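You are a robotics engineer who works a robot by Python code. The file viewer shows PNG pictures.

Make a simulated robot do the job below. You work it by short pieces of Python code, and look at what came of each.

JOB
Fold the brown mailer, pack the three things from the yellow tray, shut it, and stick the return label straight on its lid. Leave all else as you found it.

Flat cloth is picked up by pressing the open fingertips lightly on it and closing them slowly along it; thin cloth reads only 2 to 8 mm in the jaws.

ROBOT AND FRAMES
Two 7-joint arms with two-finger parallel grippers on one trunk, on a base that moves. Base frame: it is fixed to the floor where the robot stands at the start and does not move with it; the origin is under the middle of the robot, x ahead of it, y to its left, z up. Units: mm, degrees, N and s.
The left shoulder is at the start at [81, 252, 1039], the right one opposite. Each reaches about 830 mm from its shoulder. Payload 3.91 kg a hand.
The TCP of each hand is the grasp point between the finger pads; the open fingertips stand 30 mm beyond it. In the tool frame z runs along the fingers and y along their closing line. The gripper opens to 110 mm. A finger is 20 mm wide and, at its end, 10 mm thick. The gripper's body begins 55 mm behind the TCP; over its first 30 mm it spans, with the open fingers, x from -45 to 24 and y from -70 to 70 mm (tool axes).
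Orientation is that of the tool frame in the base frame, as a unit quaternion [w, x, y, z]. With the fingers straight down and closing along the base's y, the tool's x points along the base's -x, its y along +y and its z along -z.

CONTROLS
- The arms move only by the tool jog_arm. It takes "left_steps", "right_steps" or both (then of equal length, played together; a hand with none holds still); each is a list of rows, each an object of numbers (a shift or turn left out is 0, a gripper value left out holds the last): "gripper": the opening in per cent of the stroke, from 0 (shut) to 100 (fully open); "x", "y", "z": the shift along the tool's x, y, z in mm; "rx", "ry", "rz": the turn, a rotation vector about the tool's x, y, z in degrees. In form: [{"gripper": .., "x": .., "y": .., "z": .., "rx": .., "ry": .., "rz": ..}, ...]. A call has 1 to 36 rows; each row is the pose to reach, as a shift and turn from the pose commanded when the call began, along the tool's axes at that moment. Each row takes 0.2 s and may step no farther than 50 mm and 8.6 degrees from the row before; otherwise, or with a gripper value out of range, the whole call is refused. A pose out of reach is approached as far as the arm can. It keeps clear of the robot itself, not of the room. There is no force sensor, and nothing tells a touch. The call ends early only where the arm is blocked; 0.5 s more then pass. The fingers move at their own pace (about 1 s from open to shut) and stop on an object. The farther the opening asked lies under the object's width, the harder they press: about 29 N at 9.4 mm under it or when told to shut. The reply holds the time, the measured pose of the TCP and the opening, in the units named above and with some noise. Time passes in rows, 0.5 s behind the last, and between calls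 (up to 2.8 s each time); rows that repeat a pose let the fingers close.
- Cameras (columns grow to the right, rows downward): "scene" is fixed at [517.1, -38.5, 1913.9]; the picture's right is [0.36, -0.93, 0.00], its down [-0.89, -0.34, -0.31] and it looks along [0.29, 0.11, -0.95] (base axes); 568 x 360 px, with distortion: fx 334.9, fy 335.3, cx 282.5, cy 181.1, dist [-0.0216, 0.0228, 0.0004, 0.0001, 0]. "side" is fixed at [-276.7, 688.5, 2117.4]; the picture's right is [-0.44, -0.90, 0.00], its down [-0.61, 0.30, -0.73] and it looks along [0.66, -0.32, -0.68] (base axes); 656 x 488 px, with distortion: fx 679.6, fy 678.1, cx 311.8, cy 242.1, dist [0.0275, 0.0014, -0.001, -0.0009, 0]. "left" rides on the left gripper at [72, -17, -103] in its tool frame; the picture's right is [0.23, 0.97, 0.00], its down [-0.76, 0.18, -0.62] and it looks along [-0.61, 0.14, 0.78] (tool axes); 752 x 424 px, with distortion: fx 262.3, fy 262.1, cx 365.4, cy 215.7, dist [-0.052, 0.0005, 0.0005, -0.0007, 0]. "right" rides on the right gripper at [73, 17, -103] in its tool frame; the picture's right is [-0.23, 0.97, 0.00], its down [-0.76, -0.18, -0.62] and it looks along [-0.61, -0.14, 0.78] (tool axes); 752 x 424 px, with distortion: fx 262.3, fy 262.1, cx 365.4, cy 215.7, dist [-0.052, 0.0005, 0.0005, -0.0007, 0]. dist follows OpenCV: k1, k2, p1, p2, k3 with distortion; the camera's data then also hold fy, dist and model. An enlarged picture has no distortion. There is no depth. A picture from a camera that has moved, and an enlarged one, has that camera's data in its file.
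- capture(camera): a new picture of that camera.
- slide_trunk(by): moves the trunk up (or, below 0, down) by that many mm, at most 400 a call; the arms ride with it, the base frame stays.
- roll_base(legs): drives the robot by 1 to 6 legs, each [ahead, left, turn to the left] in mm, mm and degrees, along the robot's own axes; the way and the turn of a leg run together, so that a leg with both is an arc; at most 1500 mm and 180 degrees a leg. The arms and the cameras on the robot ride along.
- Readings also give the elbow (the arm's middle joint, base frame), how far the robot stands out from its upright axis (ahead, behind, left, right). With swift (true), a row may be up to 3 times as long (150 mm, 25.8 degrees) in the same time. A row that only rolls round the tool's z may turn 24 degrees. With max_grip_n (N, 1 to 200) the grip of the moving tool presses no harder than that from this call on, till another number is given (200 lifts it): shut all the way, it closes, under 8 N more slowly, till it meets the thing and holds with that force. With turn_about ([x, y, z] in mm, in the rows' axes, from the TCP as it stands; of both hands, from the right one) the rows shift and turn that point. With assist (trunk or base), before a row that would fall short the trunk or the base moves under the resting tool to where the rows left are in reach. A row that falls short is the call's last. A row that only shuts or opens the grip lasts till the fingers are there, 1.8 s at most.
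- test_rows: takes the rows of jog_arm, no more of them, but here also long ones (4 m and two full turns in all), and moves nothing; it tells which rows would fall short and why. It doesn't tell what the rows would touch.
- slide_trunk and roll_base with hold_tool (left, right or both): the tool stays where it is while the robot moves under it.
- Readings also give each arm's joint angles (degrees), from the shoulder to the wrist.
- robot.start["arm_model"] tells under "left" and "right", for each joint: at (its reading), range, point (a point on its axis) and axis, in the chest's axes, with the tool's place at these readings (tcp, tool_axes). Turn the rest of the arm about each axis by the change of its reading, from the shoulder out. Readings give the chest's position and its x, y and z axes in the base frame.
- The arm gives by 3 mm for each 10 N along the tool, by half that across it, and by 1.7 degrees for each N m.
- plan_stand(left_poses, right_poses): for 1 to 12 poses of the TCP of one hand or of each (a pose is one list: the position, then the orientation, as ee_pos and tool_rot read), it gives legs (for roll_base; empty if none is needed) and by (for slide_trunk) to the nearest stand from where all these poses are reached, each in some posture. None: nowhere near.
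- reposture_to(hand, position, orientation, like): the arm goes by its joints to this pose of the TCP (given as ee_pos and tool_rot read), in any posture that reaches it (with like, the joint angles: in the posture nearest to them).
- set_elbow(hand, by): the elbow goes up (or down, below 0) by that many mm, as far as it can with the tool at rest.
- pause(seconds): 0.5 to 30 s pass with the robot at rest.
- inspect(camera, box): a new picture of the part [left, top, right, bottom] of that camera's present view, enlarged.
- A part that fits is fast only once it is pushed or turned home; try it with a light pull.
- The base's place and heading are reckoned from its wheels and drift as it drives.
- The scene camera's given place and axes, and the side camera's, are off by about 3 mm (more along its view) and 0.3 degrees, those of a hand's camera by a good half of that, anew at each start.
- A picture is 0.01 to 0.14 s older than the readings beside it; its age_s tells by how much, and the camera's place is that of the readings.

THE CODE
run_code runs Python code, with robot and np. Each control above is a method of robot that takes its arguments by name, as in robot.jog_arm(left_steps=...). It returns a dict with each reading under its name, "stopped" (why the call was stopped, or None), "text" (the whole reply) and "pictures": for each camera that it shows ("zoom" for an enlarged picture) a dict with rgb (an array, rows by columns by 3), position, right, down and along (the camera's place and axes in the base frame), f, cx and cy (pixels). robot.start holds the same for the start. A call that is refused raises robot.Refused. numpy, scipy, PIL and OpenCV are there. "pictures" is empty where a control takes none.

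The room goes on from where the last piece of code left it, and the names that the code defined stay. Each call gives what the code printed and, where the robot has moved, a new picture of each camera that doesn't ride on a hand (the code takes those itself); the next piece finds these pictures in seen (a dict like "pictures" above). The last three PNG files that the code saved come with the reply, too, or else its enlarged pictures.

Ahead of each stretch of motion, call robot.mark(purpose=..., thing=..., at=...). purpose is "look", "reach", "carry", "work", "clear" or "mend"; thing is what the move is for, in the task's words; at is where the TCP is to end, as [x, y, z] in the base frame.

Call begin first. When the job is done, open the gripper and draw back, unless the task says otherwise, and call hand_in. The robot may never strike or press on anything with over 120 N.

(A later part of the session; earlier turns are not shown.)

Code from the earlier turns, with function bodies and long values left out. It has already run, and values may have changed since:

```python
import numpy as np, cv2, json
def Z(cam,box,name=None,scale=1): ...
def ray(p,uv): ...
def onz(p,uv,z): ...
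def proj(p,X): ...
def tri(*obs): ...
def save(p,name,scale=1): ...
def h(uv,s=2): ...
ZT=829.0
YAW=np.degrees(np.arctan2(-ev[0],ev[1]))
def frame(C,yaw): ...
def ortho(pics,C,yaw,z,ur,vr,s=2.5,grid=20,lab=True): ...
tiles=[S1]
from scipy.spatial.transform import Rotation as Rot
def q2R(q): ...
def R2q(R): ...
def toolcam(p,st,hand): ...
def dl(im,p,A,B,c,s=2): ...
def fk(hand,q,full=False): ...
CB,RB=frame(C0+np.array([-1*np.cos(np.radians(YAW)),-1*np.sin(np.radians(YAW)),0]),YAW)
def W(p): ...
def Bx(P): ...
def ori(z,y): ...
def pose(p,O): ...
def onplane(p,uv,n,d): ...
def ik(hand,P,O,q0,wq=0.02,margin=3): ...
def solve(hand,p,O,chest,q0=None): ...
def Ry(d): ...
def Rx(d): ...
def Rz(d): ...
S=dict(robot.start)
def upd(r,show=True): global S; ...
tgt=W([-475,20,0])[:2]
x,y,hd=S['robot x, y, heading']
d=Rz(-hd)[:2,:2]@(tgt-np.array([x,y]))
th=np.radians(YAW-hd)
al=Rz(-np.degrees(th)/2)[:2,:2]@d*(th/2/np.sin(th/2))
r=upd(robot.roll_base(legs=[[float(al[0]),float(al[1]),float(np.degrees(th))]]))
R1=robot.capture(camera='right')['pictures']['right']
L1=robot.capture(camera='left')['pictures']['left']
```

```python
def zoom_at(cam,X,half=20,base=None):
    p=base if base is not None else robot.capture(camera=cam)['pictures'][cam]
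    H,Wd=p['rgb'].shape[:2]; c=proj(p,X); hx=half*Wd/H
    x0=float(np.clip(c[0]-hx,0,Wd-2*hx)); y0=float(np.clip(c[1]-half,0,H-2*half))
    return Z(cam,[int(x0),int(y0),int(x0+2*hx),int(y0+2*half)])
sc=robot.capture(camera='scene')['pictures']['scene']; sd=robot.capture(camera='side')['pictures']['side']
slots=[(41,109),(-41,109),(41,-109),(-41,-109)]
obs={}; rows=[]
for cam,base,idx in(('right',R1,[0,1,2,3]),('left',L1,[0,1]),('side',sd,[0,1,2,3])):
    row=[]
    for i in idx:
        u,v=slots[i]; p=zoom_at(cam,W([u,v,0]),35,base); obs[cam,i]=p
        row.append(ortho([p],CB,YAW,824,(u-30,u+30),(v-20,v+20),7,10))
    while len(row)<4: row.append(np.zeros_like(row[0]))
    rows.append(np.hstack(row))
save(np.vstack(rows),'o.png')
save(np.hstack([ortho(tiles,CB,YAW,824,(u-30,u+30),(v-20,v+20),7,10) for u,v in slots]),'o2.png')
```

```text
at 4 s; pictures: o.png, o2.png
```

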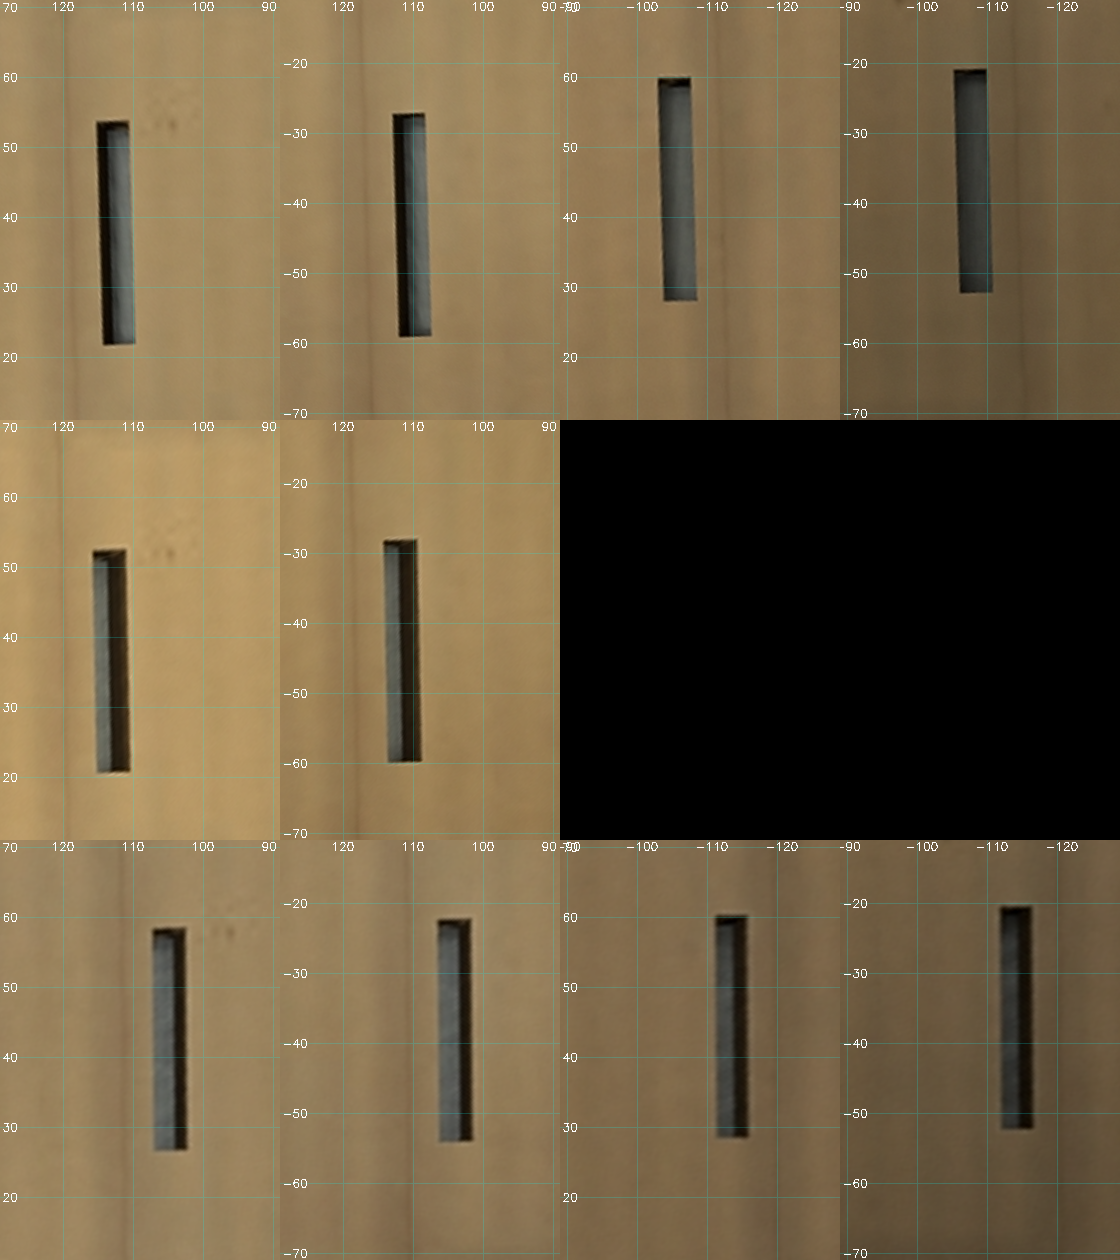

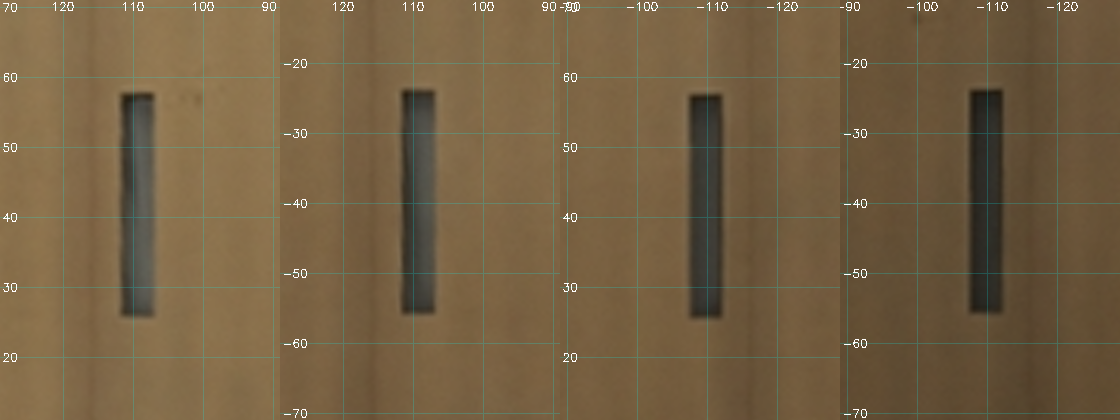

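```python
CB0,RB0=CB.copy(),RB.copy()
c=W([0.3,2.5,0]); c[2]=823.5
CB,RB=frame(c,YAW+1.6); YAW0=YAW
def toT(p,cam):
    q=dict(p)
    if cam in('left','right'): C,R=CB,RB
    elif cam=='scene': C,R=frame(CB0+RB0@np.array([1.0,-0.25,0]),YAW0); C[2]=827.0
    else: C,R=frame(CB0+RB0@np.array([3.0,-4.6,0]),YAW0+0.45); C[2]=824.0
    if cam=='scene': C=C+R@np.array([-0.5,0.06,0])
    q['position']=R.T@(p['position']-C)
    for k in('right','down','along'): q[k]=R.T@p[k]
    return q
def cap(cam): return toT(robot.capture(camera=cam)['pictures'][cam],cam)
def ZZ(cam,box): return toT(Z(cam,[int(b) for b in box]),cam)
def zat(cam,X,half=20):
    p=cap(cam); H,Wd=p['rgb'].shape[:2]; c=proj(p,X); hx=half*Wd/H
    x0=float(np.clip(c[0]-hx,0,Wd-2*hx)); y0=float(np.clip(c[1]-half,0,H-2*half))
    return ZZ(cam,[x0,y0,x0+2*hx,y0+2*half])
O3=np.zeros(3)
r=robot.capture(camera='left'); print(r.keys()); print(r['text'])
for i in range(4): print(robot.capture(camera='left')['pictures']['left']['position'], robot.capture(camera='right')['pictures']['right']['position'])
a=np.hstack([ortho([toT(t,'scene') for t in tiles],O3,0,0,(u-30,u+30),(v-20,v+20),5,10) for u,v in slots])
b=np.hstack([ortho([toT(obs['side',i],'side')],O3,0,0,(u-30,u+30),(v-20,v+20),5,10) for i,(u,v) in enumerate(slots)])
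c=np.hstack([ortho([toT(obs['right',i],'right')],O3,0,0,(u-30,u+30),(v-20,v+20),5,10) for i,(u,v) in enumerate(slots)])
save(np.vstack([a,b,c]),'o.png')
Z('side',[400,130,500,250],'g1.png',1.5)
Z('scene',[305,190,420,290],'g2.png',2)
```

```text
dict_keys(['stopped', 'text', 'taken', 'pictures'])
taken
[ 342.4  420.7 1228.8] [ 606.5 -149.5 1194. ]
[ 342.4  420.7 1228.8] [ 606.5 -149.5 1194. ]
[ 342.4  420.7 1228.8] [ 606.5 -149.5 1194. ]
[ 342.4  420.7 1228.8] [ 606.5 -149.5 1194. ]
at 4 s; pictures: o.png, g1.png, g2.png
```

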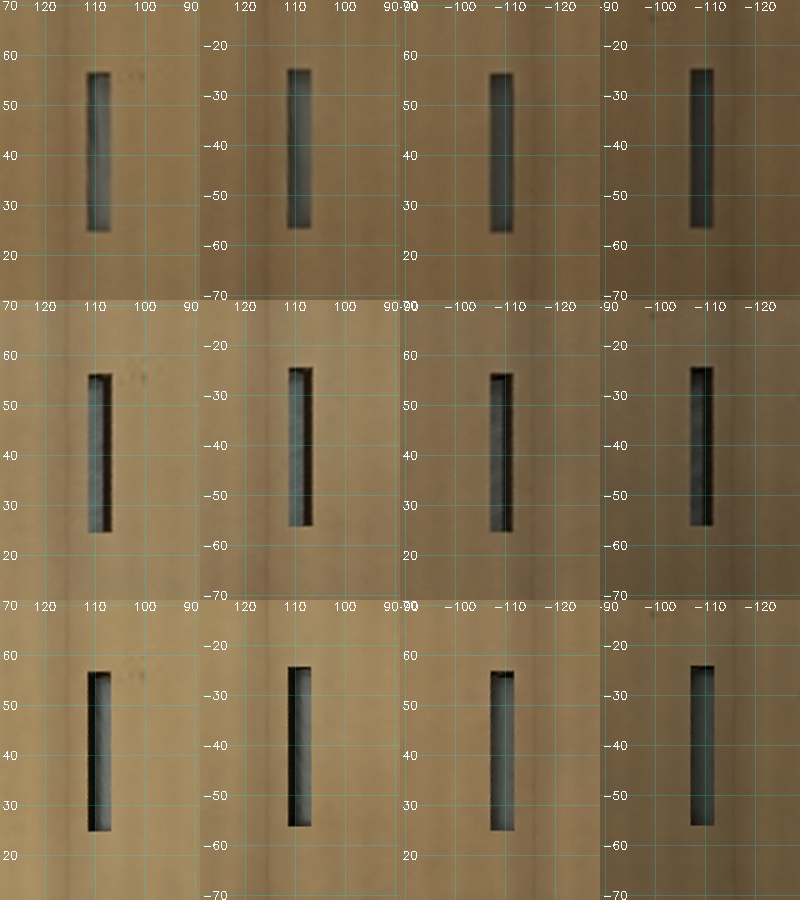

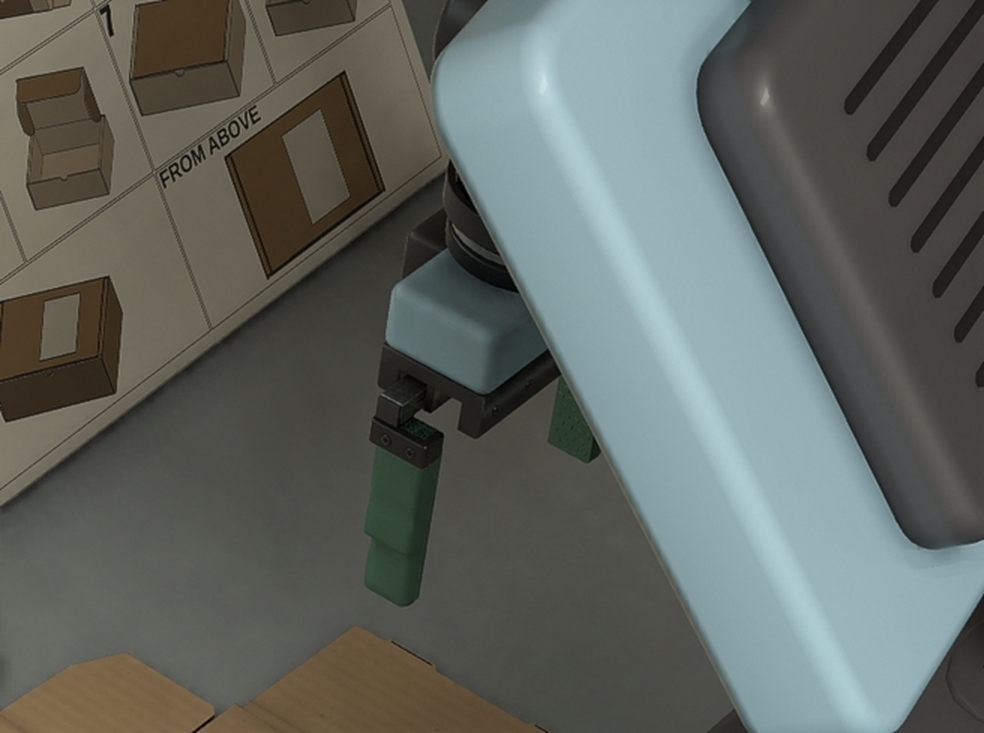

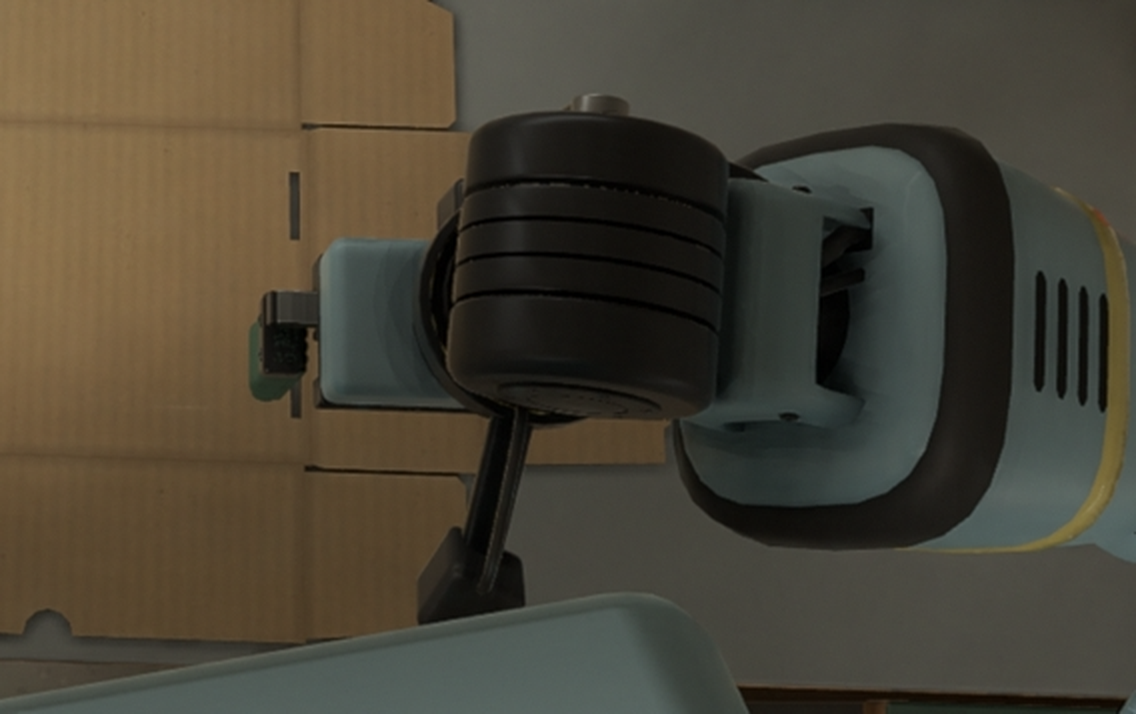

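```python
from scipy.spatial import cKDTree
from scipy.spatial.transform import Slerp
from matplotlib.path import Path as MPath
A=lambda *a: np.array(a,float)
def meas(hand): return Bx(S[hand+'_ee_pos']), RB.T@q2R(S[hand+'_tool_rot'])
CMD={hd:[*meas(hd),100.0] for hd in('left','right')}
def rv(O1,O2): return Rot.from_matrix(O1.T@O2).as_rotvec(degrees=True)
def rowsof(hand,seq,cmd=None):
    p0,O0,g0=cmd or CMD[hand]; out=[]
    for p,O,g in seq:
        d=O0.T@(np.array(p,float)-p0); r=rv(O0,O)
        out.append(dict(x=float(d[0]),y=float(d[1]),z=float(d[2]),rx=float(r[0]),ry=float(r[1]),rz=float(r[2]),gripper=float(np.clip(g,0,100))))
    return out
def path(start,wps,v=42,w=7.5,n=None,rnd=0.0,ease=True):
    """rows from start through waypoints (p,O,g); None holds the last; corners rounded by rnd (share of a leg)"""
    K=[(np.array(start[0],float),start[1],start[2])]
    for p,O,g in wps: K.append((K[-1][0] if p is None else np.array(p,float),K[-1][1] if O is None else O,K[-1][2] if g is None else g))
    c=np.array([max(np.linalg.norm(b[0]-a[0])/v,np.linalg.norm(rv(a[1],b[1]))/w,1e-3) for a,b in zip(K,K[1:])]); T=np.r_[0,np.cumsum(c)]
    sl=Slerp(T,Rot.from_matrix([k[1] for k in K])); P=np.array([k[0] for k in K])
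    def pos(t): return np.array([np.interp(t,T,P[:,i]) for i in range(3)])
    if n is None: n=int(np.ceil(T[-1]+(1.5 if ease and T[-1]>2 else 0)))
    n=max(n,1); wt=np.ones(n)
    if ease and n>3: wt[0]=.5;wt[-1]=.35;wt[-2]=.75
    ts=np.minimum(np.cumsum(wt)/wt.sum()*T[-1],T[-1]); out=[]
    for t in ts:
        hw=min(rnd,t,T[-1]-t)
        p=np.mean([pos(t+x*hw) for x in np.linspace(-1,1,7)],0)
        out.append((p,sl(t).as_matrix(),float(np.interp(t,T,[k[2] for k in K]))))
    return out
def pad(l,r):
    if l and r:
        n=max(len(l),len(r)); l=l+[l[-1]]*(n-len(l)); r=r+[r[-1]]*(n-len(r))
    return l,r
def report(hands=('left','right')):
    for hd in hands:
        p,O=meas(hd); print(hd,'at',p,'err',p-CMD[hd][0],'rot',rv(CMD[hd][1],O),'open',S[hd+'_opening'],'q',np.round(S[hd+'_joint angles']),'elb',np.round(Bx(S[hd+'_elbow'])))
def test(left=None,right=None):
    left,right=pad(left,right); kw={}
    def thin(s):
        if len(s)<=36: return s
        return [s[i] for i in np.round(np.linspace(0,len(s)-1,36)).astype(int)]
    if left: kw['left_steps']=rowsof('left',thin(left))
    if right: kw['right_steps']=rowsof('right',thin(right))
    r=robot.test_rows(**kw); print('test:',r['text'])
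def go(left=None,right=None,quiet=False,**kw):
    left,right=pad(left,right); n=len(left or right)
    for i in range(0,n,36):
        k=dict(kw)
        if left: k['left_steps']=rowsof('left',left[i:i+36])
        if right: k['right_steps']=rowsof('right',right[i:i+36])
        r=upd(robot.jog_arm(**k))
        extra=[l for l in r['text'].split('\n') if not any(l.startswith(x) for x in('time_s','left_','right_','trunk tr','robot x','stands','chest'))]
        if extra: print('TXT:',extra)
        if left: CMD['left']=list(left[i:i+36][-1])
        if right: CMD['right']=list(right[i:i+36][-1])
        if r.get('stopped'): report(); raise RuntimeError('stopped')
    if not quiet: report([hd for hd,s in(('left',left),('right',right)) if s])
def mark(purpose,thing,p): robot.mark(purpose=purpose,thing=thing,at=[float(x) for x in W(p)])
# hand model
def boxpts(x,y,z,s=5):
    g=[np.linspace(a,b,max(2,int(abs(b-a)/s)+1)) for a,b in(x,y,z)]
    G=np.stack(np.meshgrid(*g,indexing='ij'),-1); m=np.zeros(G.shape[:3],bool); m[[0,-1]]=1;m[:,[0,-1]]=1;m[:,:,[0,-1]]=1
    return G[m]
def sph(c,r,n=200):
    i=np.arange(n)+.5; ph=np.arccos(1-2*i/n); th=np.pi*(1+5**.5)*i
    return np.array(c)+r*np.c_[np.cos(th)*np.sin(ph),np.sin(th)*np.sin(ph),np.cos(ph)]
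def handparts(hand,g):
    o=g*.55; sg=-1 if hand=='left' else 1; F=[];Bd=[]
    for s in(1,-1):
        F+= [boxpts((-10,10),(s*o,s*(o+10)),(3,30),3),boxpts((-10,10),(s*o,s*(o+14)),(-40,3),4)]
        Bd+=[boxpts((-12,12),(s*o,s*(o+19)),(-60,-40))]
    Bd+=[boxpts((-24,24),(-53,53),(-112,-55),7),boxpts((-45,-24),(-25,25),(-118,-72),7),sph((0,0,-135),40),sph((0,0,-190),52,300),sph((84,sg*19,-115),26),sph((55,sg*12,-128),12,40)]
    return np.vstack(F),np.vstack(Bd)
def handpts(hand,pose):
    F,Bd=handparts(hand,pose[2]); return pose[0]+F@pose[1].T, pose[0]+Bd@pose[1].T
# box model
BP=dict(u=0.,v=0.,yaw=0.)
ANG=dict(front=0,back=0,eFL=0,eFR=0,eBL=0,eBR=0,lid=0,tuck=0,wL=0,wR=0,oL=0,sL=0,iL=0,oR=0,sR=0,iR=0)
def Tm(R=np.eye(3),t=(0,0,0)):
    M=np.eye(4);M[:3,:3]=R;M[:3,3]=t;return M
def frames(a=None,bp=None):
    a={**ANG,**(a or {})}; bp={**BP,**(bp or {})}
    F={'floor':Tm(Rz(bp['yaw']),(bp['u'],bp['v'],bp.get('w',0)-1.25))@Tm(Rx(bp.get('rx',0))@Ry(bp.get('ry',0)))}
    def ch(n,par,t,yaw): F[n]=F[par]@Tm(Rz(yaw),t)@Tm(Ry(-a[n]))
    ch('front','floor',(-76.7,0,0),180); ch('back','floor',(76.7,0,0),0)
    ch('eFL','front',(0,-112.7,0),-90);ch('eFR','front',(0,112.7,0),90);ch('eBL','back',(0,112.7,0),90);ch('eBR','back',(0,-112.7,0),-90)
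    ch('lid','back',(76.7,0,0),0);ch('tuck','lid',(149.7,0,0),0);ch('wL','lid',(0,105,0),90);ch('wR','lid',(0,-105,0),-90)
    for s,sg in(('L',1),('R',-1)):
        ch('o'+s,'floor',(0,sg*115.6,0),sg*90);ch('s'+s,'o'+s,(77.5,0,0),0);ch('i'+s,'s'+s,(7,0,0),0)
    return F
ear=A((0,3.3),(68,3.3),(72,7),(72,59),(47,71.5),(0,75)); wing=A((0,2),(10,4),(22,9),(32,17),(45,32),(67.5,66),(67.5,119),(0,143))
rect=lambda L,h,h2=None:A((0,-h),(L,-(h2 or h)),(L,h2 or h),(0,h)); fl=A(1,-1)
POLY=dict(floor=A((-76.7,-115.6),(76.7,-115.6),(76.7,115.6),(-76.7,115.6)),front=rect(76.7,112.7),back=rect(76.7,112.7),eFL=ear,eFR=ear*fl,eBL=ear*fl,eBR=ear,
 lid=rect(149.7,105),tuck=A((0,-100),(50,-100),(64,-94),(71,-79),(71,79),(64,94),(50,100),(0,100)),wL=wing*fl,wR=wing,oL=rect(77.5,78),oR=rect(77.5,78),sL=rect(7,74),sR=rect(7,74),iL=rect(74,74,71),iR=rect(74,74,71))
def _fill(P,s=4):
    g=np.stack(np.meshgrid(np.arange(P[:,0].min(),P[:,0].max(),s),np.arange(P[:,1].min(),P[:,1].max(),s)),-1).reshape(-1,2)
    e=np.vstack([np.linspace(a,b,int(np.linalg.norm(b-a)/2)+2) for a,b in zip(P,np.roll(P,-1,0))])
    return np.vstack([g[MPath(P).contains_points(g)],e])
FILL={k:_fill(P) for k,P in POLY.items()}
def tf(M,P):
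    P=np.atleast_2d(np.array(P,float))
    if P.shape[1]==2: P=np.c_[P,np.zeros(len(P))]
    return np.squeeze(P@M[:3,:3].T+M[:3,3])
def overlay(p,a=None,bp=None,s=2,only=None,hands=False,gain=1):
    im=cv2.resize(p['rgb'],None,fx=s,fy=s,interpolation=cv2.INTER_CUBIC); F=frames(a,bp)
    if gain!=1: im=np.clip(im*float(gain),0,255).astype(np.uint8)
    for k,P in POLY.items():
        if only and k not in only: continue
        X=tf(F[k],P)
        for x,y in zip(X,np.roll(X,-1,0)):
            L=np.linspace(x,y,12); d=L-p['position']; ok=(d@p['along'])/np.linalg.norm(d,axis=1)>.45
            q=((proj(p,L)+.5)*s-.5)[ok]
            if len(q)>1: cv2.polylines(im,[np.int32(np.round(q*8))],False,(0,255,255),1,cv2.LINE_AA,3)
    return im
def clear(hand,pose,a=None,bp=None,lim=12):
    F=frames(a,bp); f,b=handpts(hand,pose); out={}
    for nm,pts in(('fing',f),('body',b)):
        t=cKDTree(pts)
        for k in POLY:
            d=t.query(tf(F[k],FILL[k]))[0].min()
            if d<lim: out[nm+':'+k]=round(float(d),1)
        if pts[:,2].min()+2.5<lim: out[nm+':table']=round(float(pts[:,2].min()+2.5),1)
    return out
def hh(l,r):
    l,r=pad(l or [CMD['left']],r or [CMD['right']])
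    return np.array([cKDTree(np.vstack(handpts('left',a))).query(np.vstack(handpts('right',b)))[0].min() for a,b in zip(l,r)]).round()
def at(pt,O,local,g): return (np.array(pt,float)-O@np.array(local,float),O,g)
OPIN=Rx(-30)@ori([0,0,-1],[1,0,0]); print(OPIN)
OFR=Ry(-2.5)@ori([0,0,-1],[-1,0,0]); print(OFR.round(2))
lp=path(CMD['left'],[at([52,150,110],OPIN,[10,0,30],0),at([52,35,8],OPIN,[10,0,30],0)],rnd=1.5)
rp=path(CMD['right'],[at([-158,-25,60],OFR,[0,55,30],100),at([-158,-25,8],OFR,[0,55,30],100)],rnd=1,n=len(lp))
print(len(lp),len(rp),hh(lp,rp)); print(clear('left',lp[-1]),clear('right',rp[-1])); test(lp,rp)
```

```text
Traceback (most recent call last):
  File "code18", line 4, in <module>
    from matplotlib.path import Path as MPath
ModuleNotFoundError: No module named 'matplotlib'
at 4 s; pictures: none, as the robot has not moved
```

```python
A=lambda *a: np.array(a,float)
def meas(hand): return Bx(S[hand+'_ee_pos']), RB.T@q2R(S[hand+'_tool_rot'])
CMD={hd:[*meas(hd),100.0] for hd in('left','right')}
def rv(O1,O2): return Rot.from_matrix(O1.T@O2).as_rotvec(degrees=True)
def rowsof(hand,seq,cmd=None):
    p0,O0,g0=cmd or CMD[hand]; out=[]
    for p,O,g in seq:
        d=O0.T@(np.array(p,float)-p0); r=rv(O0,O)
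        out.append(dict(x=float(d[0]),y=float(d[1]),z=float(d[2]),rx=float(r[0]),ry=float(r[1]),rz=float(r[2]),gripper=float(np.clip(g,0,100))))
    return out
def path(start,wps,v=42,w=7.5,n=None,rnd=0.0,ease=True):
    K=[(np.array(start[0],float),start[1],start[2])]
    for p,O,g in wps: K.append((K[-1][0] if p is None else np.array(p,float),K[-1][1] if O is None else O,K[-1][2] if g is None else g))
    c=np.array([max(np.linalg.norm(b[0]-a[0])/v,np.linalg.norm(rv(a[1],b[1]))/w,1e-3) for a,b in zip(K,K[1:])]); T=np.r_[0,np.cumsum(c)]
    sl=Slerp(T,Rot.from_matrix([k[1] for k in K])); P=np.array([k[0] for k in K])
    def pos(t): return np.array([np.interp(t,T,P[:,i]) for i in range(3)])
    if n is None: n=int(np.ceil(T[-1]+(1.5 if ease and T[-1]>2 else 0)))
    n=max(n,1); wt=np.ones(n)
    if ease and n>3: wt[0]=.5;wt[-1]=.35;wt[-2]=.75
    ts=np.minimum(np.cumsum(wt)/wt.sum()*T[-1],T[-1]); out=[]
    for t in ts:
        hw=min(rnd,t,T[-1]-t)
        p=np.mean([pos(t+x*hw) for x in np.linspace(-1,1,7)],0)
        out.append((p,sl(t).as_matrix(),float(np.interp(t,T,[k[2] for k in K]))))
    return out
def pad(l,r):
    if l and r:
        n=max(len(l),len(r)); l=l+[l[-1]]*(n-len(l)); r=r+[r[-1]]*(n-len(r))
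    return l,r
def report(hands=('left','right')):
    for hd in hands:
        p,O=meas(hd); print(hd,'at',p,'err',p-CMD[hd][0],'rot',rv(CMD[hd][1],O),'open',S[hd+'_opening'],'q',np.round(S[hd+'_joint angles']),'elb',np.round(Bx(S[hd+'_elbow'])))
def test(left=None,right=None):
    left,right=pad(left,right); kw={}
    def thin(s):
        if len(s)<=36: return s
        return [s[i] for i in np.round(np.linspace(0,len(s)-1,36)).astype(int)]
    if left: kw['left_steps']=rowsof('left',thin(left))
    if right: kw['right_steps']=rowsof('right',thin(right))
    r=robot.test_rows(**kw); print('test:',r['text'])
def go(left=None,right=None,quiet=False,**kw):
    left,right=pad(left,right); n=len(left or right)
    for i in range(0,n,36):
        k=dict(kw)
        if left: k['left_steps']=rowsof('left',left[i:i+36])
        if right: k['right_steps']=rowsof('right',right[i:i+36])
        r=upd(robot.jog_arm(**k))
        extra=[l for l in r['text'].split('\n') if not any(l.startswith(x) for x in('time_s','left_','right_','trunk tr','robot x','stands','chest'))]
        if extra: print('TXT:',extra)
        if left: CMD['left']=list(left[i:i+36][-1])
        if right: CMD['right']=list(right[i:i+36][-1])
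        if r.get('stopped'): report(); raise RuntimeError('stopped')
    if not quiet: report([hd for hd,s in(('left',left),('right',right)) if s])
def mark(purpose,thing,p): robot.mark(purpose=purpose,thing=thing,at=[float(x) for x in W(p)])
def boxpts(x,y,z,s=5):
    g=[np.linspace(a,b,max(2,int(abs(b-a)/s)+1)) for a,b in(x,y,z)]
    G=np.stack(np.meshgrid(*g,indexing='ij'),-1); m=np.zeros(G.shape[:3],bool); m[[0,-1]]=1;m[:,[0,-1]]=1;m[:,:,[0,-1]]=1
    return G[m]
def sph(c,r,n=200):
    i=np.arange(n)+.5; ph=np.arccos(1-2*i/n); th=np.pi*(1+5**.5)*i
    return np.array(c)+r*np.c_[np.cos(th)*np.sin(ph),np.sin(th)*np.sin(ph),np.cos(ph)]
def handparts(hand,g):
    o=g*.55; sg=-1 if hand=='left' else 1; F=[];Bd=[]
    for s in(1,-1):
        F+= [boxpts((-10,10),(s*o,s*(o+10)),(3,30),3),boxpts((-10,10),(s*o,s*(o+14)),(-40,3),4)]
        Bd+=[boxpts((-12,12),(s*o,s*(o+19)),(-60,-40))]
    Bd+=[boxpts((-24,24),(-53,53),(-112,-55),7),boxpts((-45,-24),(-25,25),(-118,-72),7),sph((0,0,-135),40),sph((0,0,-190),52,300),sph((84,sg*19,-115),26),sph((55,sg*12,-128),12,40)]
    return np.vstack(F),np.vstack(Bd)
def handpts(hand,pose):
    F,Bd=handparts(hand,pose[2]); return pose[0]+F@pose[1].T, pose[0]+Bd@pose[1].T
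BP=dict(u=0.,v=0.,yaw=0.)
ANG=dict(front=0,back=0,eFL=0,eFR=0,eBL=0,eBR=0,lid=0,tuck=0,wL=0,wR=0,oL=0,sL=0,iL=0,oR=0,sR=0,iR=0)
def Tm(R=np.eye(3),t=(0,0,0)):
    M=np.eye(4);M[:3,:3]=R;M[:3,3]=t;return M
def frames(a=None,bp=None):
    a={**ANG,**(a or {})}; bp={**BP,**(bp or {})}
    F={'floor':Tm(Rz(bp['yaw']),(bp['u'],bp['v'],bp.get('w',0)-1.25))@Tm(Rx(bp.get('rx',0))@Ry(bp.get('ry',0)))}
    def ch(n,par,t,yaw): F[n]=F[par]@Tm(Rz(yaw),t)@Tm(Ry(-a[n]))
    ch('front','floor',(-76.7,0,0),180); ch('back','floor',(76.7,0,0),0)
    ch('eFL','front',(0,-112.7,0),-90);ch('eFR','front',(0,112.7,0),90);ch('eBL','back',(0,112.7,0),90);ch('eBR','back',(0,-112.7,0),-90)
    ch('lid','back',(76.7,0,0),0);ch('tuck','lid',(149.7,0,0),0);ch('wL','lid',(0,105,0),90);ch('wR','lid',(0,-105,0),-90)
    for s,sg in(('L',1),('R',-1)):
        ch('o'+s,'floor',(0,sg*115.6,0),sg*90);ch('s'+s,'o'+s,(77.5,0,0),0);ch('i'+s,'s'+s,(7,0,0),0)
    return F
ear=A((0,3.3),(68,3.3),(72,7),(72,59),(47,71.5),(0,75)); wing=A((0,2),(10,4),(22,9),(32,17),(45,32),(67.5,66),(67.5,119),(0,143))
rect=lambda L,h,h2=None:A((0,-h),(L,-(h2 or h)),(L,h2 or h),(0,h)); fl=A(1,-1)
POLY=dict(floor=A((-76.7,-115.6),(76.7,-115.6),(76.7,115.6),(-76.7,115.6)),front=rect(76.7,112.7),back=rect(76.7,112.7),eFL=ear,eFR=ear*fl,eBL=ear*fl,eBR=ear,
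 lid=rect(149.7,105),tuck=A((0,-100),(50,-100),(64,-94),(71,-79),(71,79),(64,94),(50,100),(0,100)),wL=wing*fl,wR=wing,oL=rect(77.5,78),oR=rect(77.5,78),sL=rect(7,74),sR=rect(7,74),iL=rect(74,74,71),iR=rect(74,74,71))
def _fill(P,s=4):
    g=np.stack(np.meshgrid(np.arange(P[:,0].min(),P[:,0].max(),s),np.arange(P[:,1].min(),P[:,1].max(),s)),-1).reshape(-1,2)
    e=np.vstack([np.linspace(a,b,int(np.linalg.norm(b-a)/2)+2) for a,b in zip(P,np.roll(P,-1,0))])
    m=np.array([cv2.pointPolygonTest(P.astype(np.float32),(float(x),float(y)),False)>0 for x,y in g])
    return np.vstack([g[m],e])
FILL={k:_fill(P) for k,P in POLY.items()}
def tf(M,P):
    P=np.atleast_2d(np.array(P,float))
    if P.shape[1]==2: P=np.c_[P,np.zeros(len(P))]
    return np.squeeze(P@M[:3,:3].T+M[:3,3])
def overlay(p,a=None,bp=None,s=2,only=None,gain=1):
    im=cv2.resize(p['rgb'],None,fx=s,fy=s,interpolation=cv2.INTER_CUBIC); F=frames(a,bp)
    if gain!=1: im=np.clip(im*float(gain),0,255).astype(np.uint8)
    for k,P in POLY.items():
        if only is not None and k not in only: continue
        X=tf(F[k],P)
        for x,y in zip(X,np.roll(X,-1,0)):
            L=np.linspace(x,y,12); d=L-p['position']; ok=(d@p['along'])/np.linalg.norm(d,axis=1)>.45
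            q=((proj(p,L)+.5)*s-.5)[ok]
            if len(q)>1: cv2.polylines(im,[np.int32(np.round(q*8))],False,(0,255,255),1,cv2.LINE_AA,3)
    return im
def clear(hand,pose,a=None,bp=None,lim=12):
    F=frames(a,bp); f,b=handpts(hand,pose); out={}
    for nm,pts in(('fing',f),('body',b)):
        t=cKDTree(pts)
        for k in POLY:
            d=t.query(tf(F[k],FILL[k]))[0].min()
            if d<lim: out[nm+':'+k]=round(float(d),1)
        if pts[:,2].min()+2.5<lim: out[nm+':table']=round(float(pts[:,2].min()+2.5),1)
    return out
def hh(l,r):
    l,r=pad(l or [CMD['left']],r or [CMD['right']])
    return np.array([cKDTree(np.vstack(handpts('left',a))).query(np.vstack(handpts('right',b)))[0].min() for a,b in zip(l,r)]).round()
def at(pt,O,local,g): return (np.array(pt,float)-O@np.array(local,float),O,g)
OPIN=Rx(-30)@ori([0,0,-1],[1,0,0])
OFR=Ry(-2.5)@ori([0,0,-1],[-1,0,0])
lp=path(CMD['left'],[at([52,150,110],OPIN,[10,0,30],0),at([52,35,8],OPIN,[10,0,30],0)],rnd=1.5)
rp=path(CMD['right'],[at([-158,-25,60],OFR,[0,55,30],100),at([-158,-25,8],OFR,[0,55,30],100)],rnd=1,n=len(lp))
print(len(lp),len(rp),hh(lp,rp)); print(clear('left',lp[-1]),clear('right',rp[-1])); test(lp,rp)
save(overlay(ZZ('side',[250,200,480,390])),'o.png')
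```

```text
18 18 [499. 467. 436. 408. 380. 354. 330. 307. 278. 252. 229. 209. 184. 154. 126.  99.  78.  69.]
{'fing:floor': 9.4, 'fing:table': 10.5} {'fing:front': 10.3, 'fing:table': 10.1}
test: left hand would fall short: row 16, 17, 18 (row 16: joint 1, 2 at its end (1 is at the shoulder); short by 30.0 mm and 0.0 degrees; another posture of the arm reaches the last pose; with assist the robot looks for a place from which the rows are in reach)
at 4 s; pictures: scene, side, o.png
```

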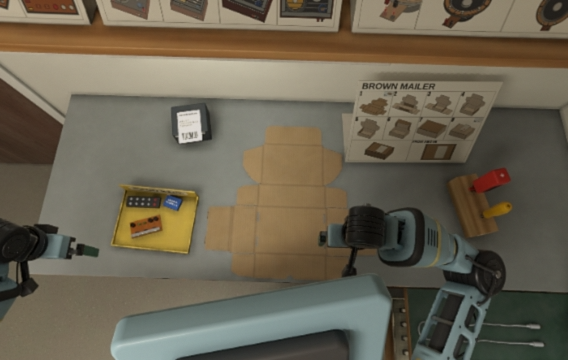

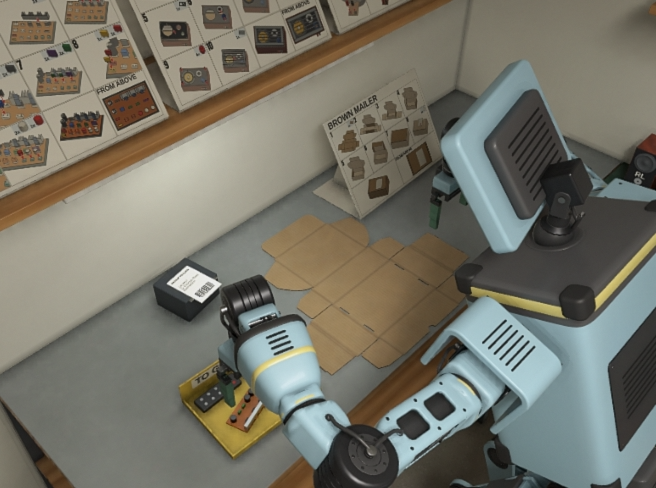

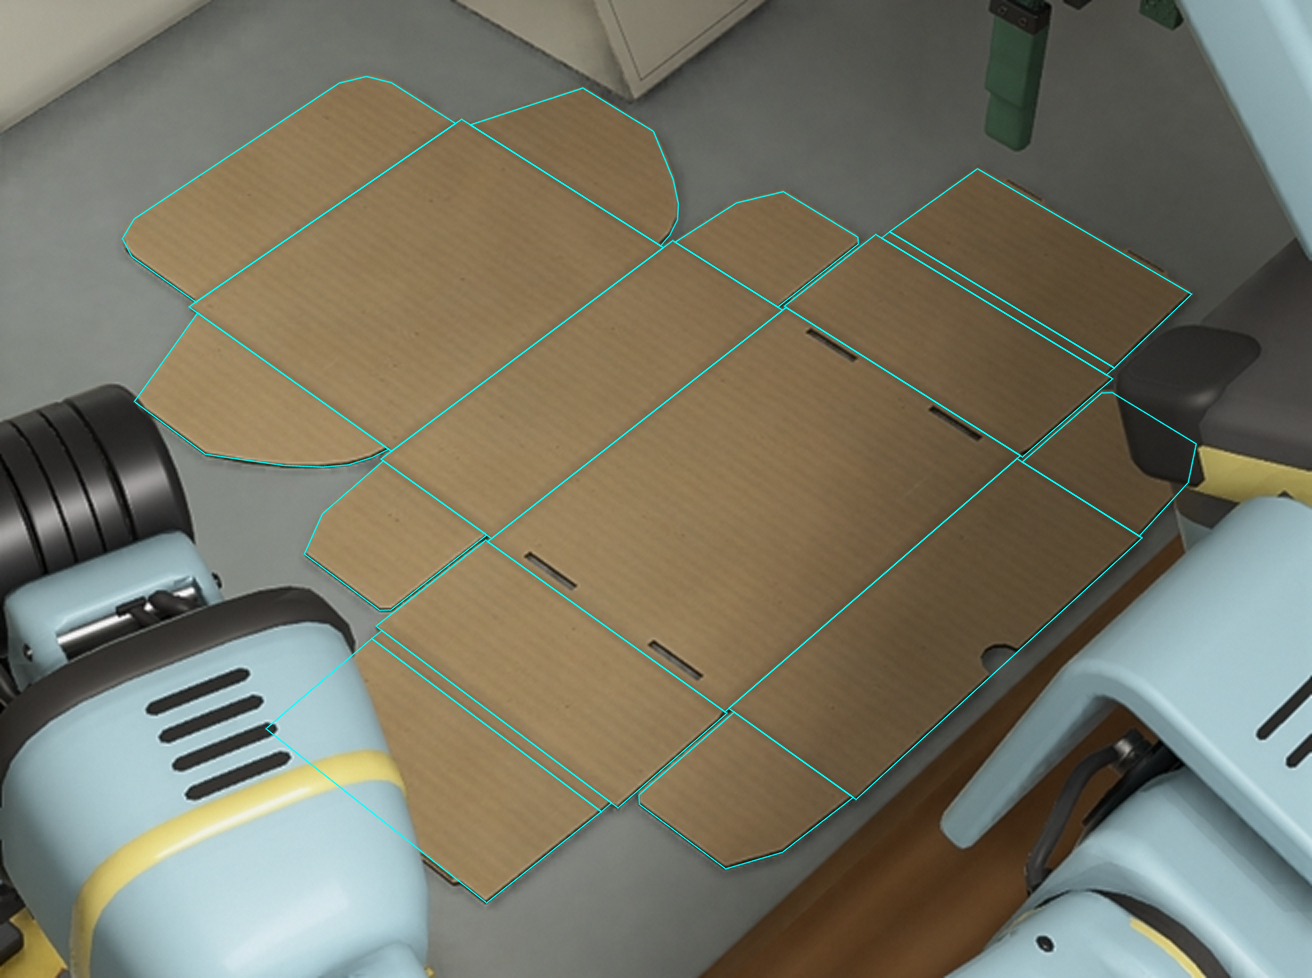

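```python
def chestT(): return Bx(S['chest position']), RB.T@np.array(S['chest axes']).T
def fkT(hand,q):
    cp,cR=chestT(); P,O,pts,_=fk(hand,q,True); return cp+cR@P,cR@O,cp+pts@cR.T
pre=at([52,75,70],OPIN,[10,0,30],0)
q,n,pts=solve('left',pre[0],pre[1],chestT(),[78,35,-70,100,68,-90,0]); print(q,n,pts[3]); QL=q
q0=np.array(S['left_joint angles'])
for t in np.linspace(0,1,9):
    P,O,pts=fkT('left',q0+(q-q0)*t); print(P,O[:,2].round(2),pts[3])
```

```text
[ 83.4  27.8 -60.7  93.2  80.4 -79.  -34.1] 0.0008343696912649258 [-141.   409.2  204. ]
[-113.3  531.1  301.8] [-0.  0. -1.] [-406.6  601.9  428.7]
[-91.  525.  252.3] [ 0.  -0.1 -1. ] [-392.1  610.4  375.1]
[-63.1 500.7 204.7] [ 0.1 -0.2 -1. ] [-368.2  608.6  324.6]
[-32.  458.7 163.1] [ 0.1 -0.3 -0.9] [-336.1  596.6  280. ]
[ -1.1 400.9 130.6] [ 0.1 -0.4 -0.9] [-298.   574.8  243.8]
[ 26.  330.2 108.9] [ 0.  -0.5 -0.9] [-256.6  543.9  217.6]
[ 45.5 250.5  97.9] [ 0.  -0.5 -0.9] [-214.7  505.1  202.4]
[ 54.6 166.1  96.2] [ 0.  -0.5 -0.9] [-175.2  459.7  198.1]
[ 52.   81.3 101. ] [-0.  -0.5 -0.9] [-141.   409.3  204.2]
at 4 s; pictures: none, as the robot has not moved
```

```python
mark('reach','brown mailer',pre[0])
r=upd(robot.reposture_to(hand='left',position=[float(x) for x in W(pre[0])],orientation=[float(x) for x in R2q(RB@pre[1])],like=[float(x) for x in QL]))
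CMD['left']=[pre[0],pre[1],100.]; report(['left'])
rp=path(CMD['right'],[at([-159,-25,50],OFR,[0,55,30],100),at([-159,-25,7],OFR,[0,55,30],100)],rnd=1)
lp=path(CMD['left'],[at([52,35,7],OPIN,[10,0,30],0)],n=len(rp))
print(hh(lp,rp)); test(lp,rp)
mark('reach','brown mailer front wall',rp[-1][0])
go(lp,rp)
Lp=cap('left');Rp=cap('right')
save(overlay(Lp),'l.png'); save(overlay(Rp),'r.png')
```

```text
left at [ 51.4  80.7 100.5] err [-0.6 -0.7 -0.5] rot [-0.   0.1 -0.2] open 110.0 q [ 82.  27. -59.  93.  79. -80. -34.] elb [-142.  408.  200.]
[170. 165. 159. 155. 154. 154. 155. 146. 133. 123. 111.  93.  76.  70.  69.]
test: every row is in reach
TXT: ["left joints allow a turn about the tool's z of: [130.0, -240.0]", "right joints allow a turn about the tool's z of: [180.0, -180.0]"]
left at [52.5 40.9 37.9] err [ 0.5 -0.4 -0.1] rot [ 0.4  0.1 -0. ] open 0.0 q [ 78.  21. -63.  86.  74. -75. -36.] elb [-145.  370.  173.]
right at [-107.2  -21.8   41.4] err [-1.8  3.2  2. ] rot [0.2 0.2 0.1] open 109.9 q [ 97.  23. -95. 118.  69. -88.   6.] elb [-115. -330.  250.]
at 11 s; pictures: scene, side, l.png, r.png
```

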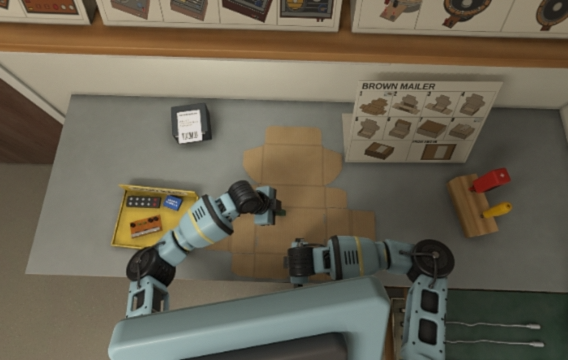

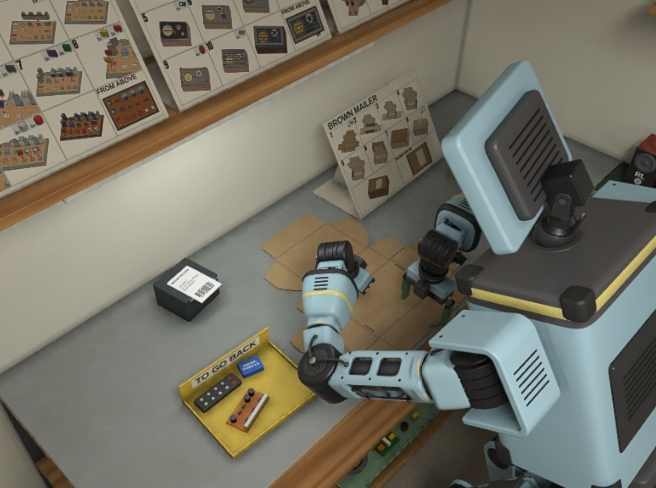

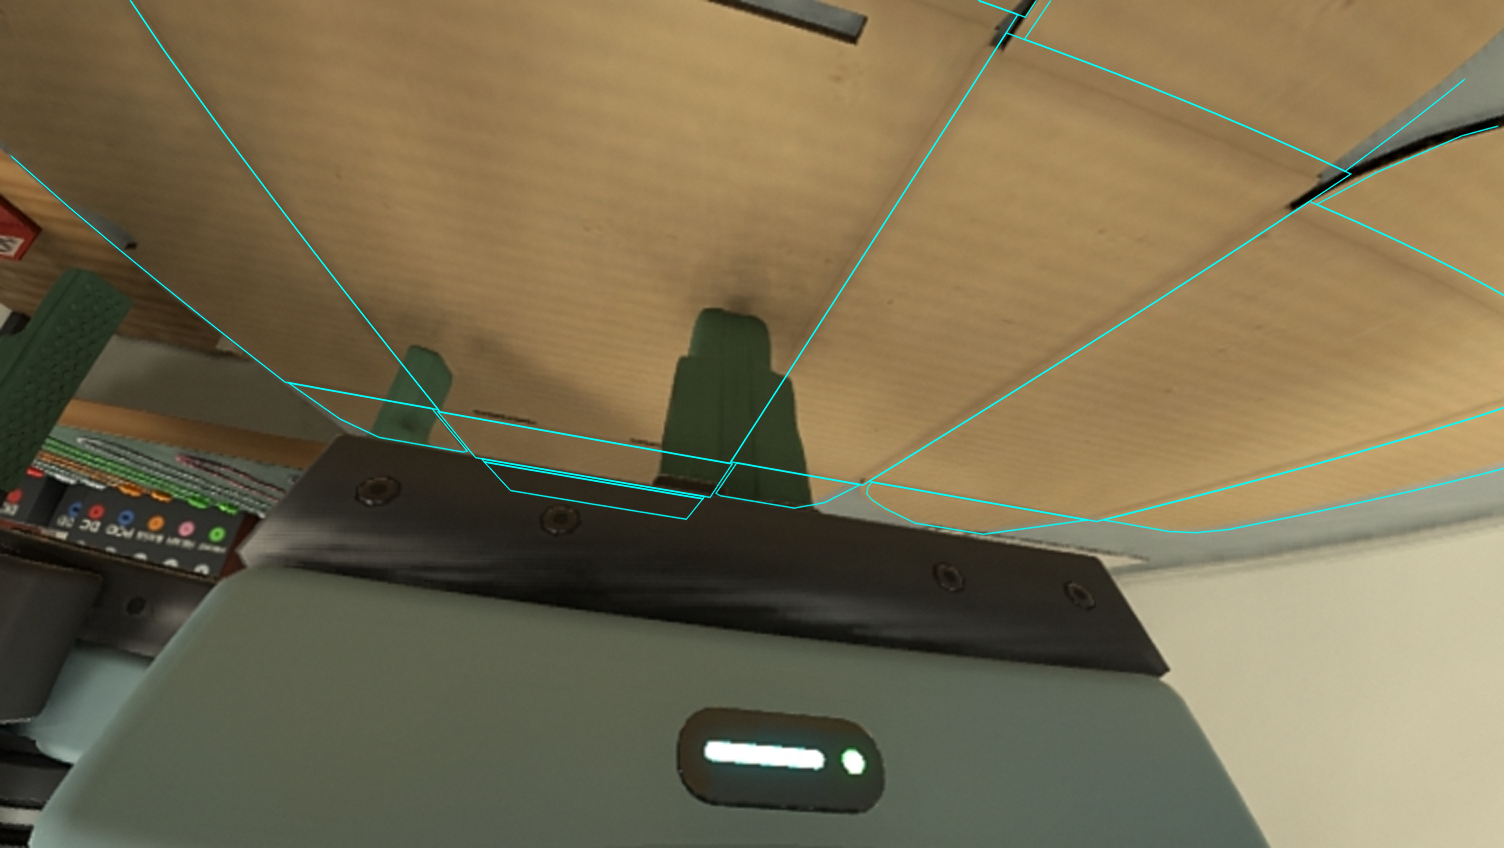

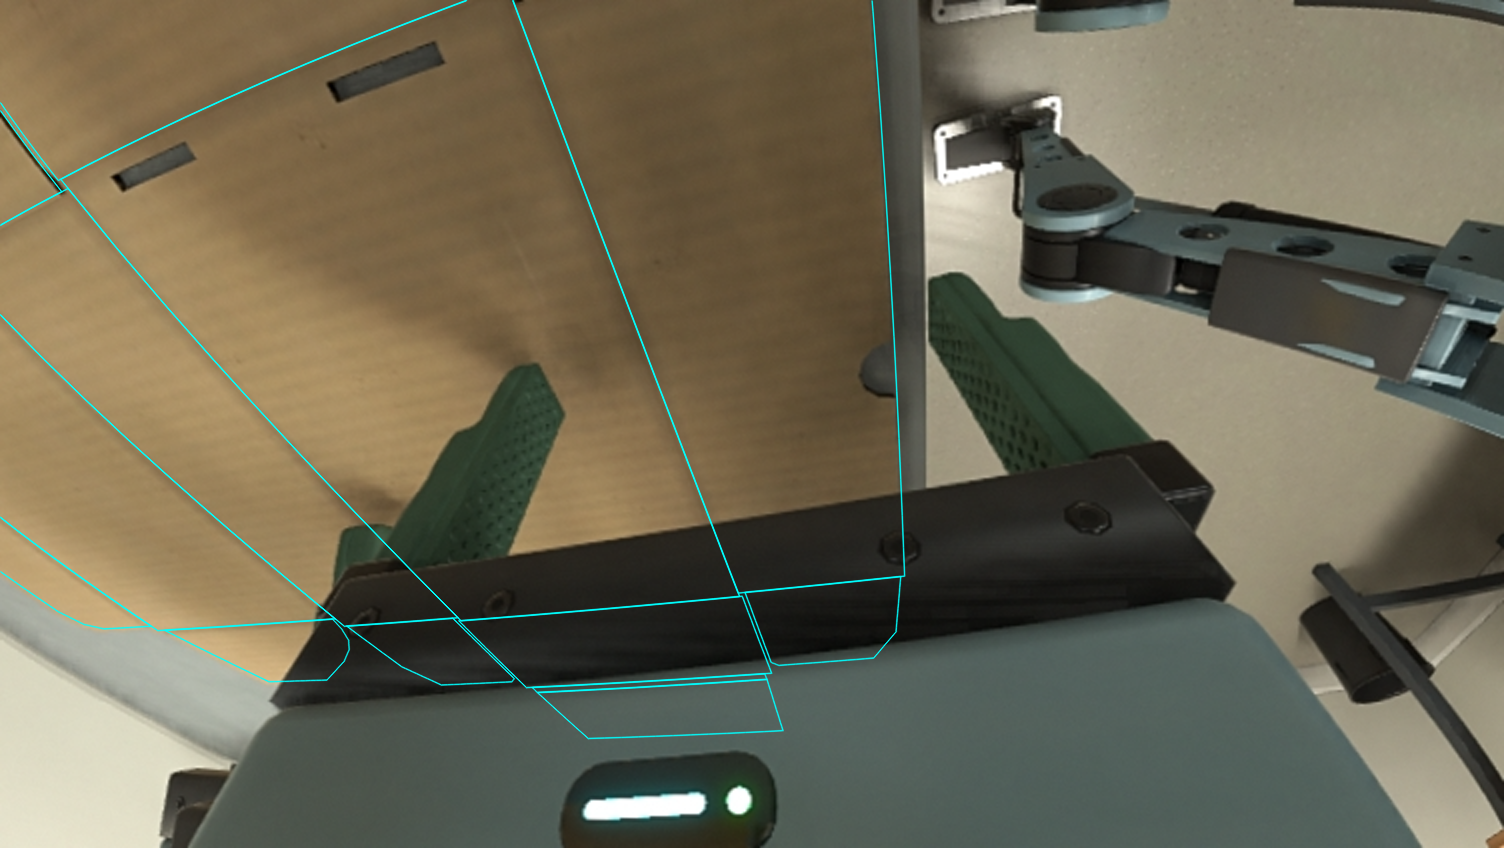

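```python
CMD['right'][0],CMD['right'][1]=meas('right')
def mosaic(cam,nx=3,ny=2,ymax=300):
    p=cap(cam); H,Wd=p['rgb'].shape[:2]; out=[p]; w=Wd/nx; hh_=w*H/Wd
    for y in np.linspace(0,ymax-hh_,ny):
        for x in np.linspace(0,Wd-w,nx+1): out.append(ZZ(cam,[x,y,x+w,y+hh_]))
    return out
MR=mosaic('right',3,2,270); ML=mosaic('left',3,2,270)
save(ortho(MR,O3,0,0,(-170,90),(-135,60),5,10),'r.png')
save(ortho(ML,O3,0,0,(-80,170),(-135,135),4,10),'l.png')
print(MR[0]['position'],ML[0]['position'])
for hd,M in(('right',MR),('left',ML)):
    p,O=meas(hd); print(O.T@(M[0]['position']-p))
```

```text
[-129.3  -95.4  142.8] [ 35.  154.1  91.5]
[  74.    17.3 -102. ]
[  71.5  -18.1 -102.7]
at 11 s; pictures: r.png, l.png
```

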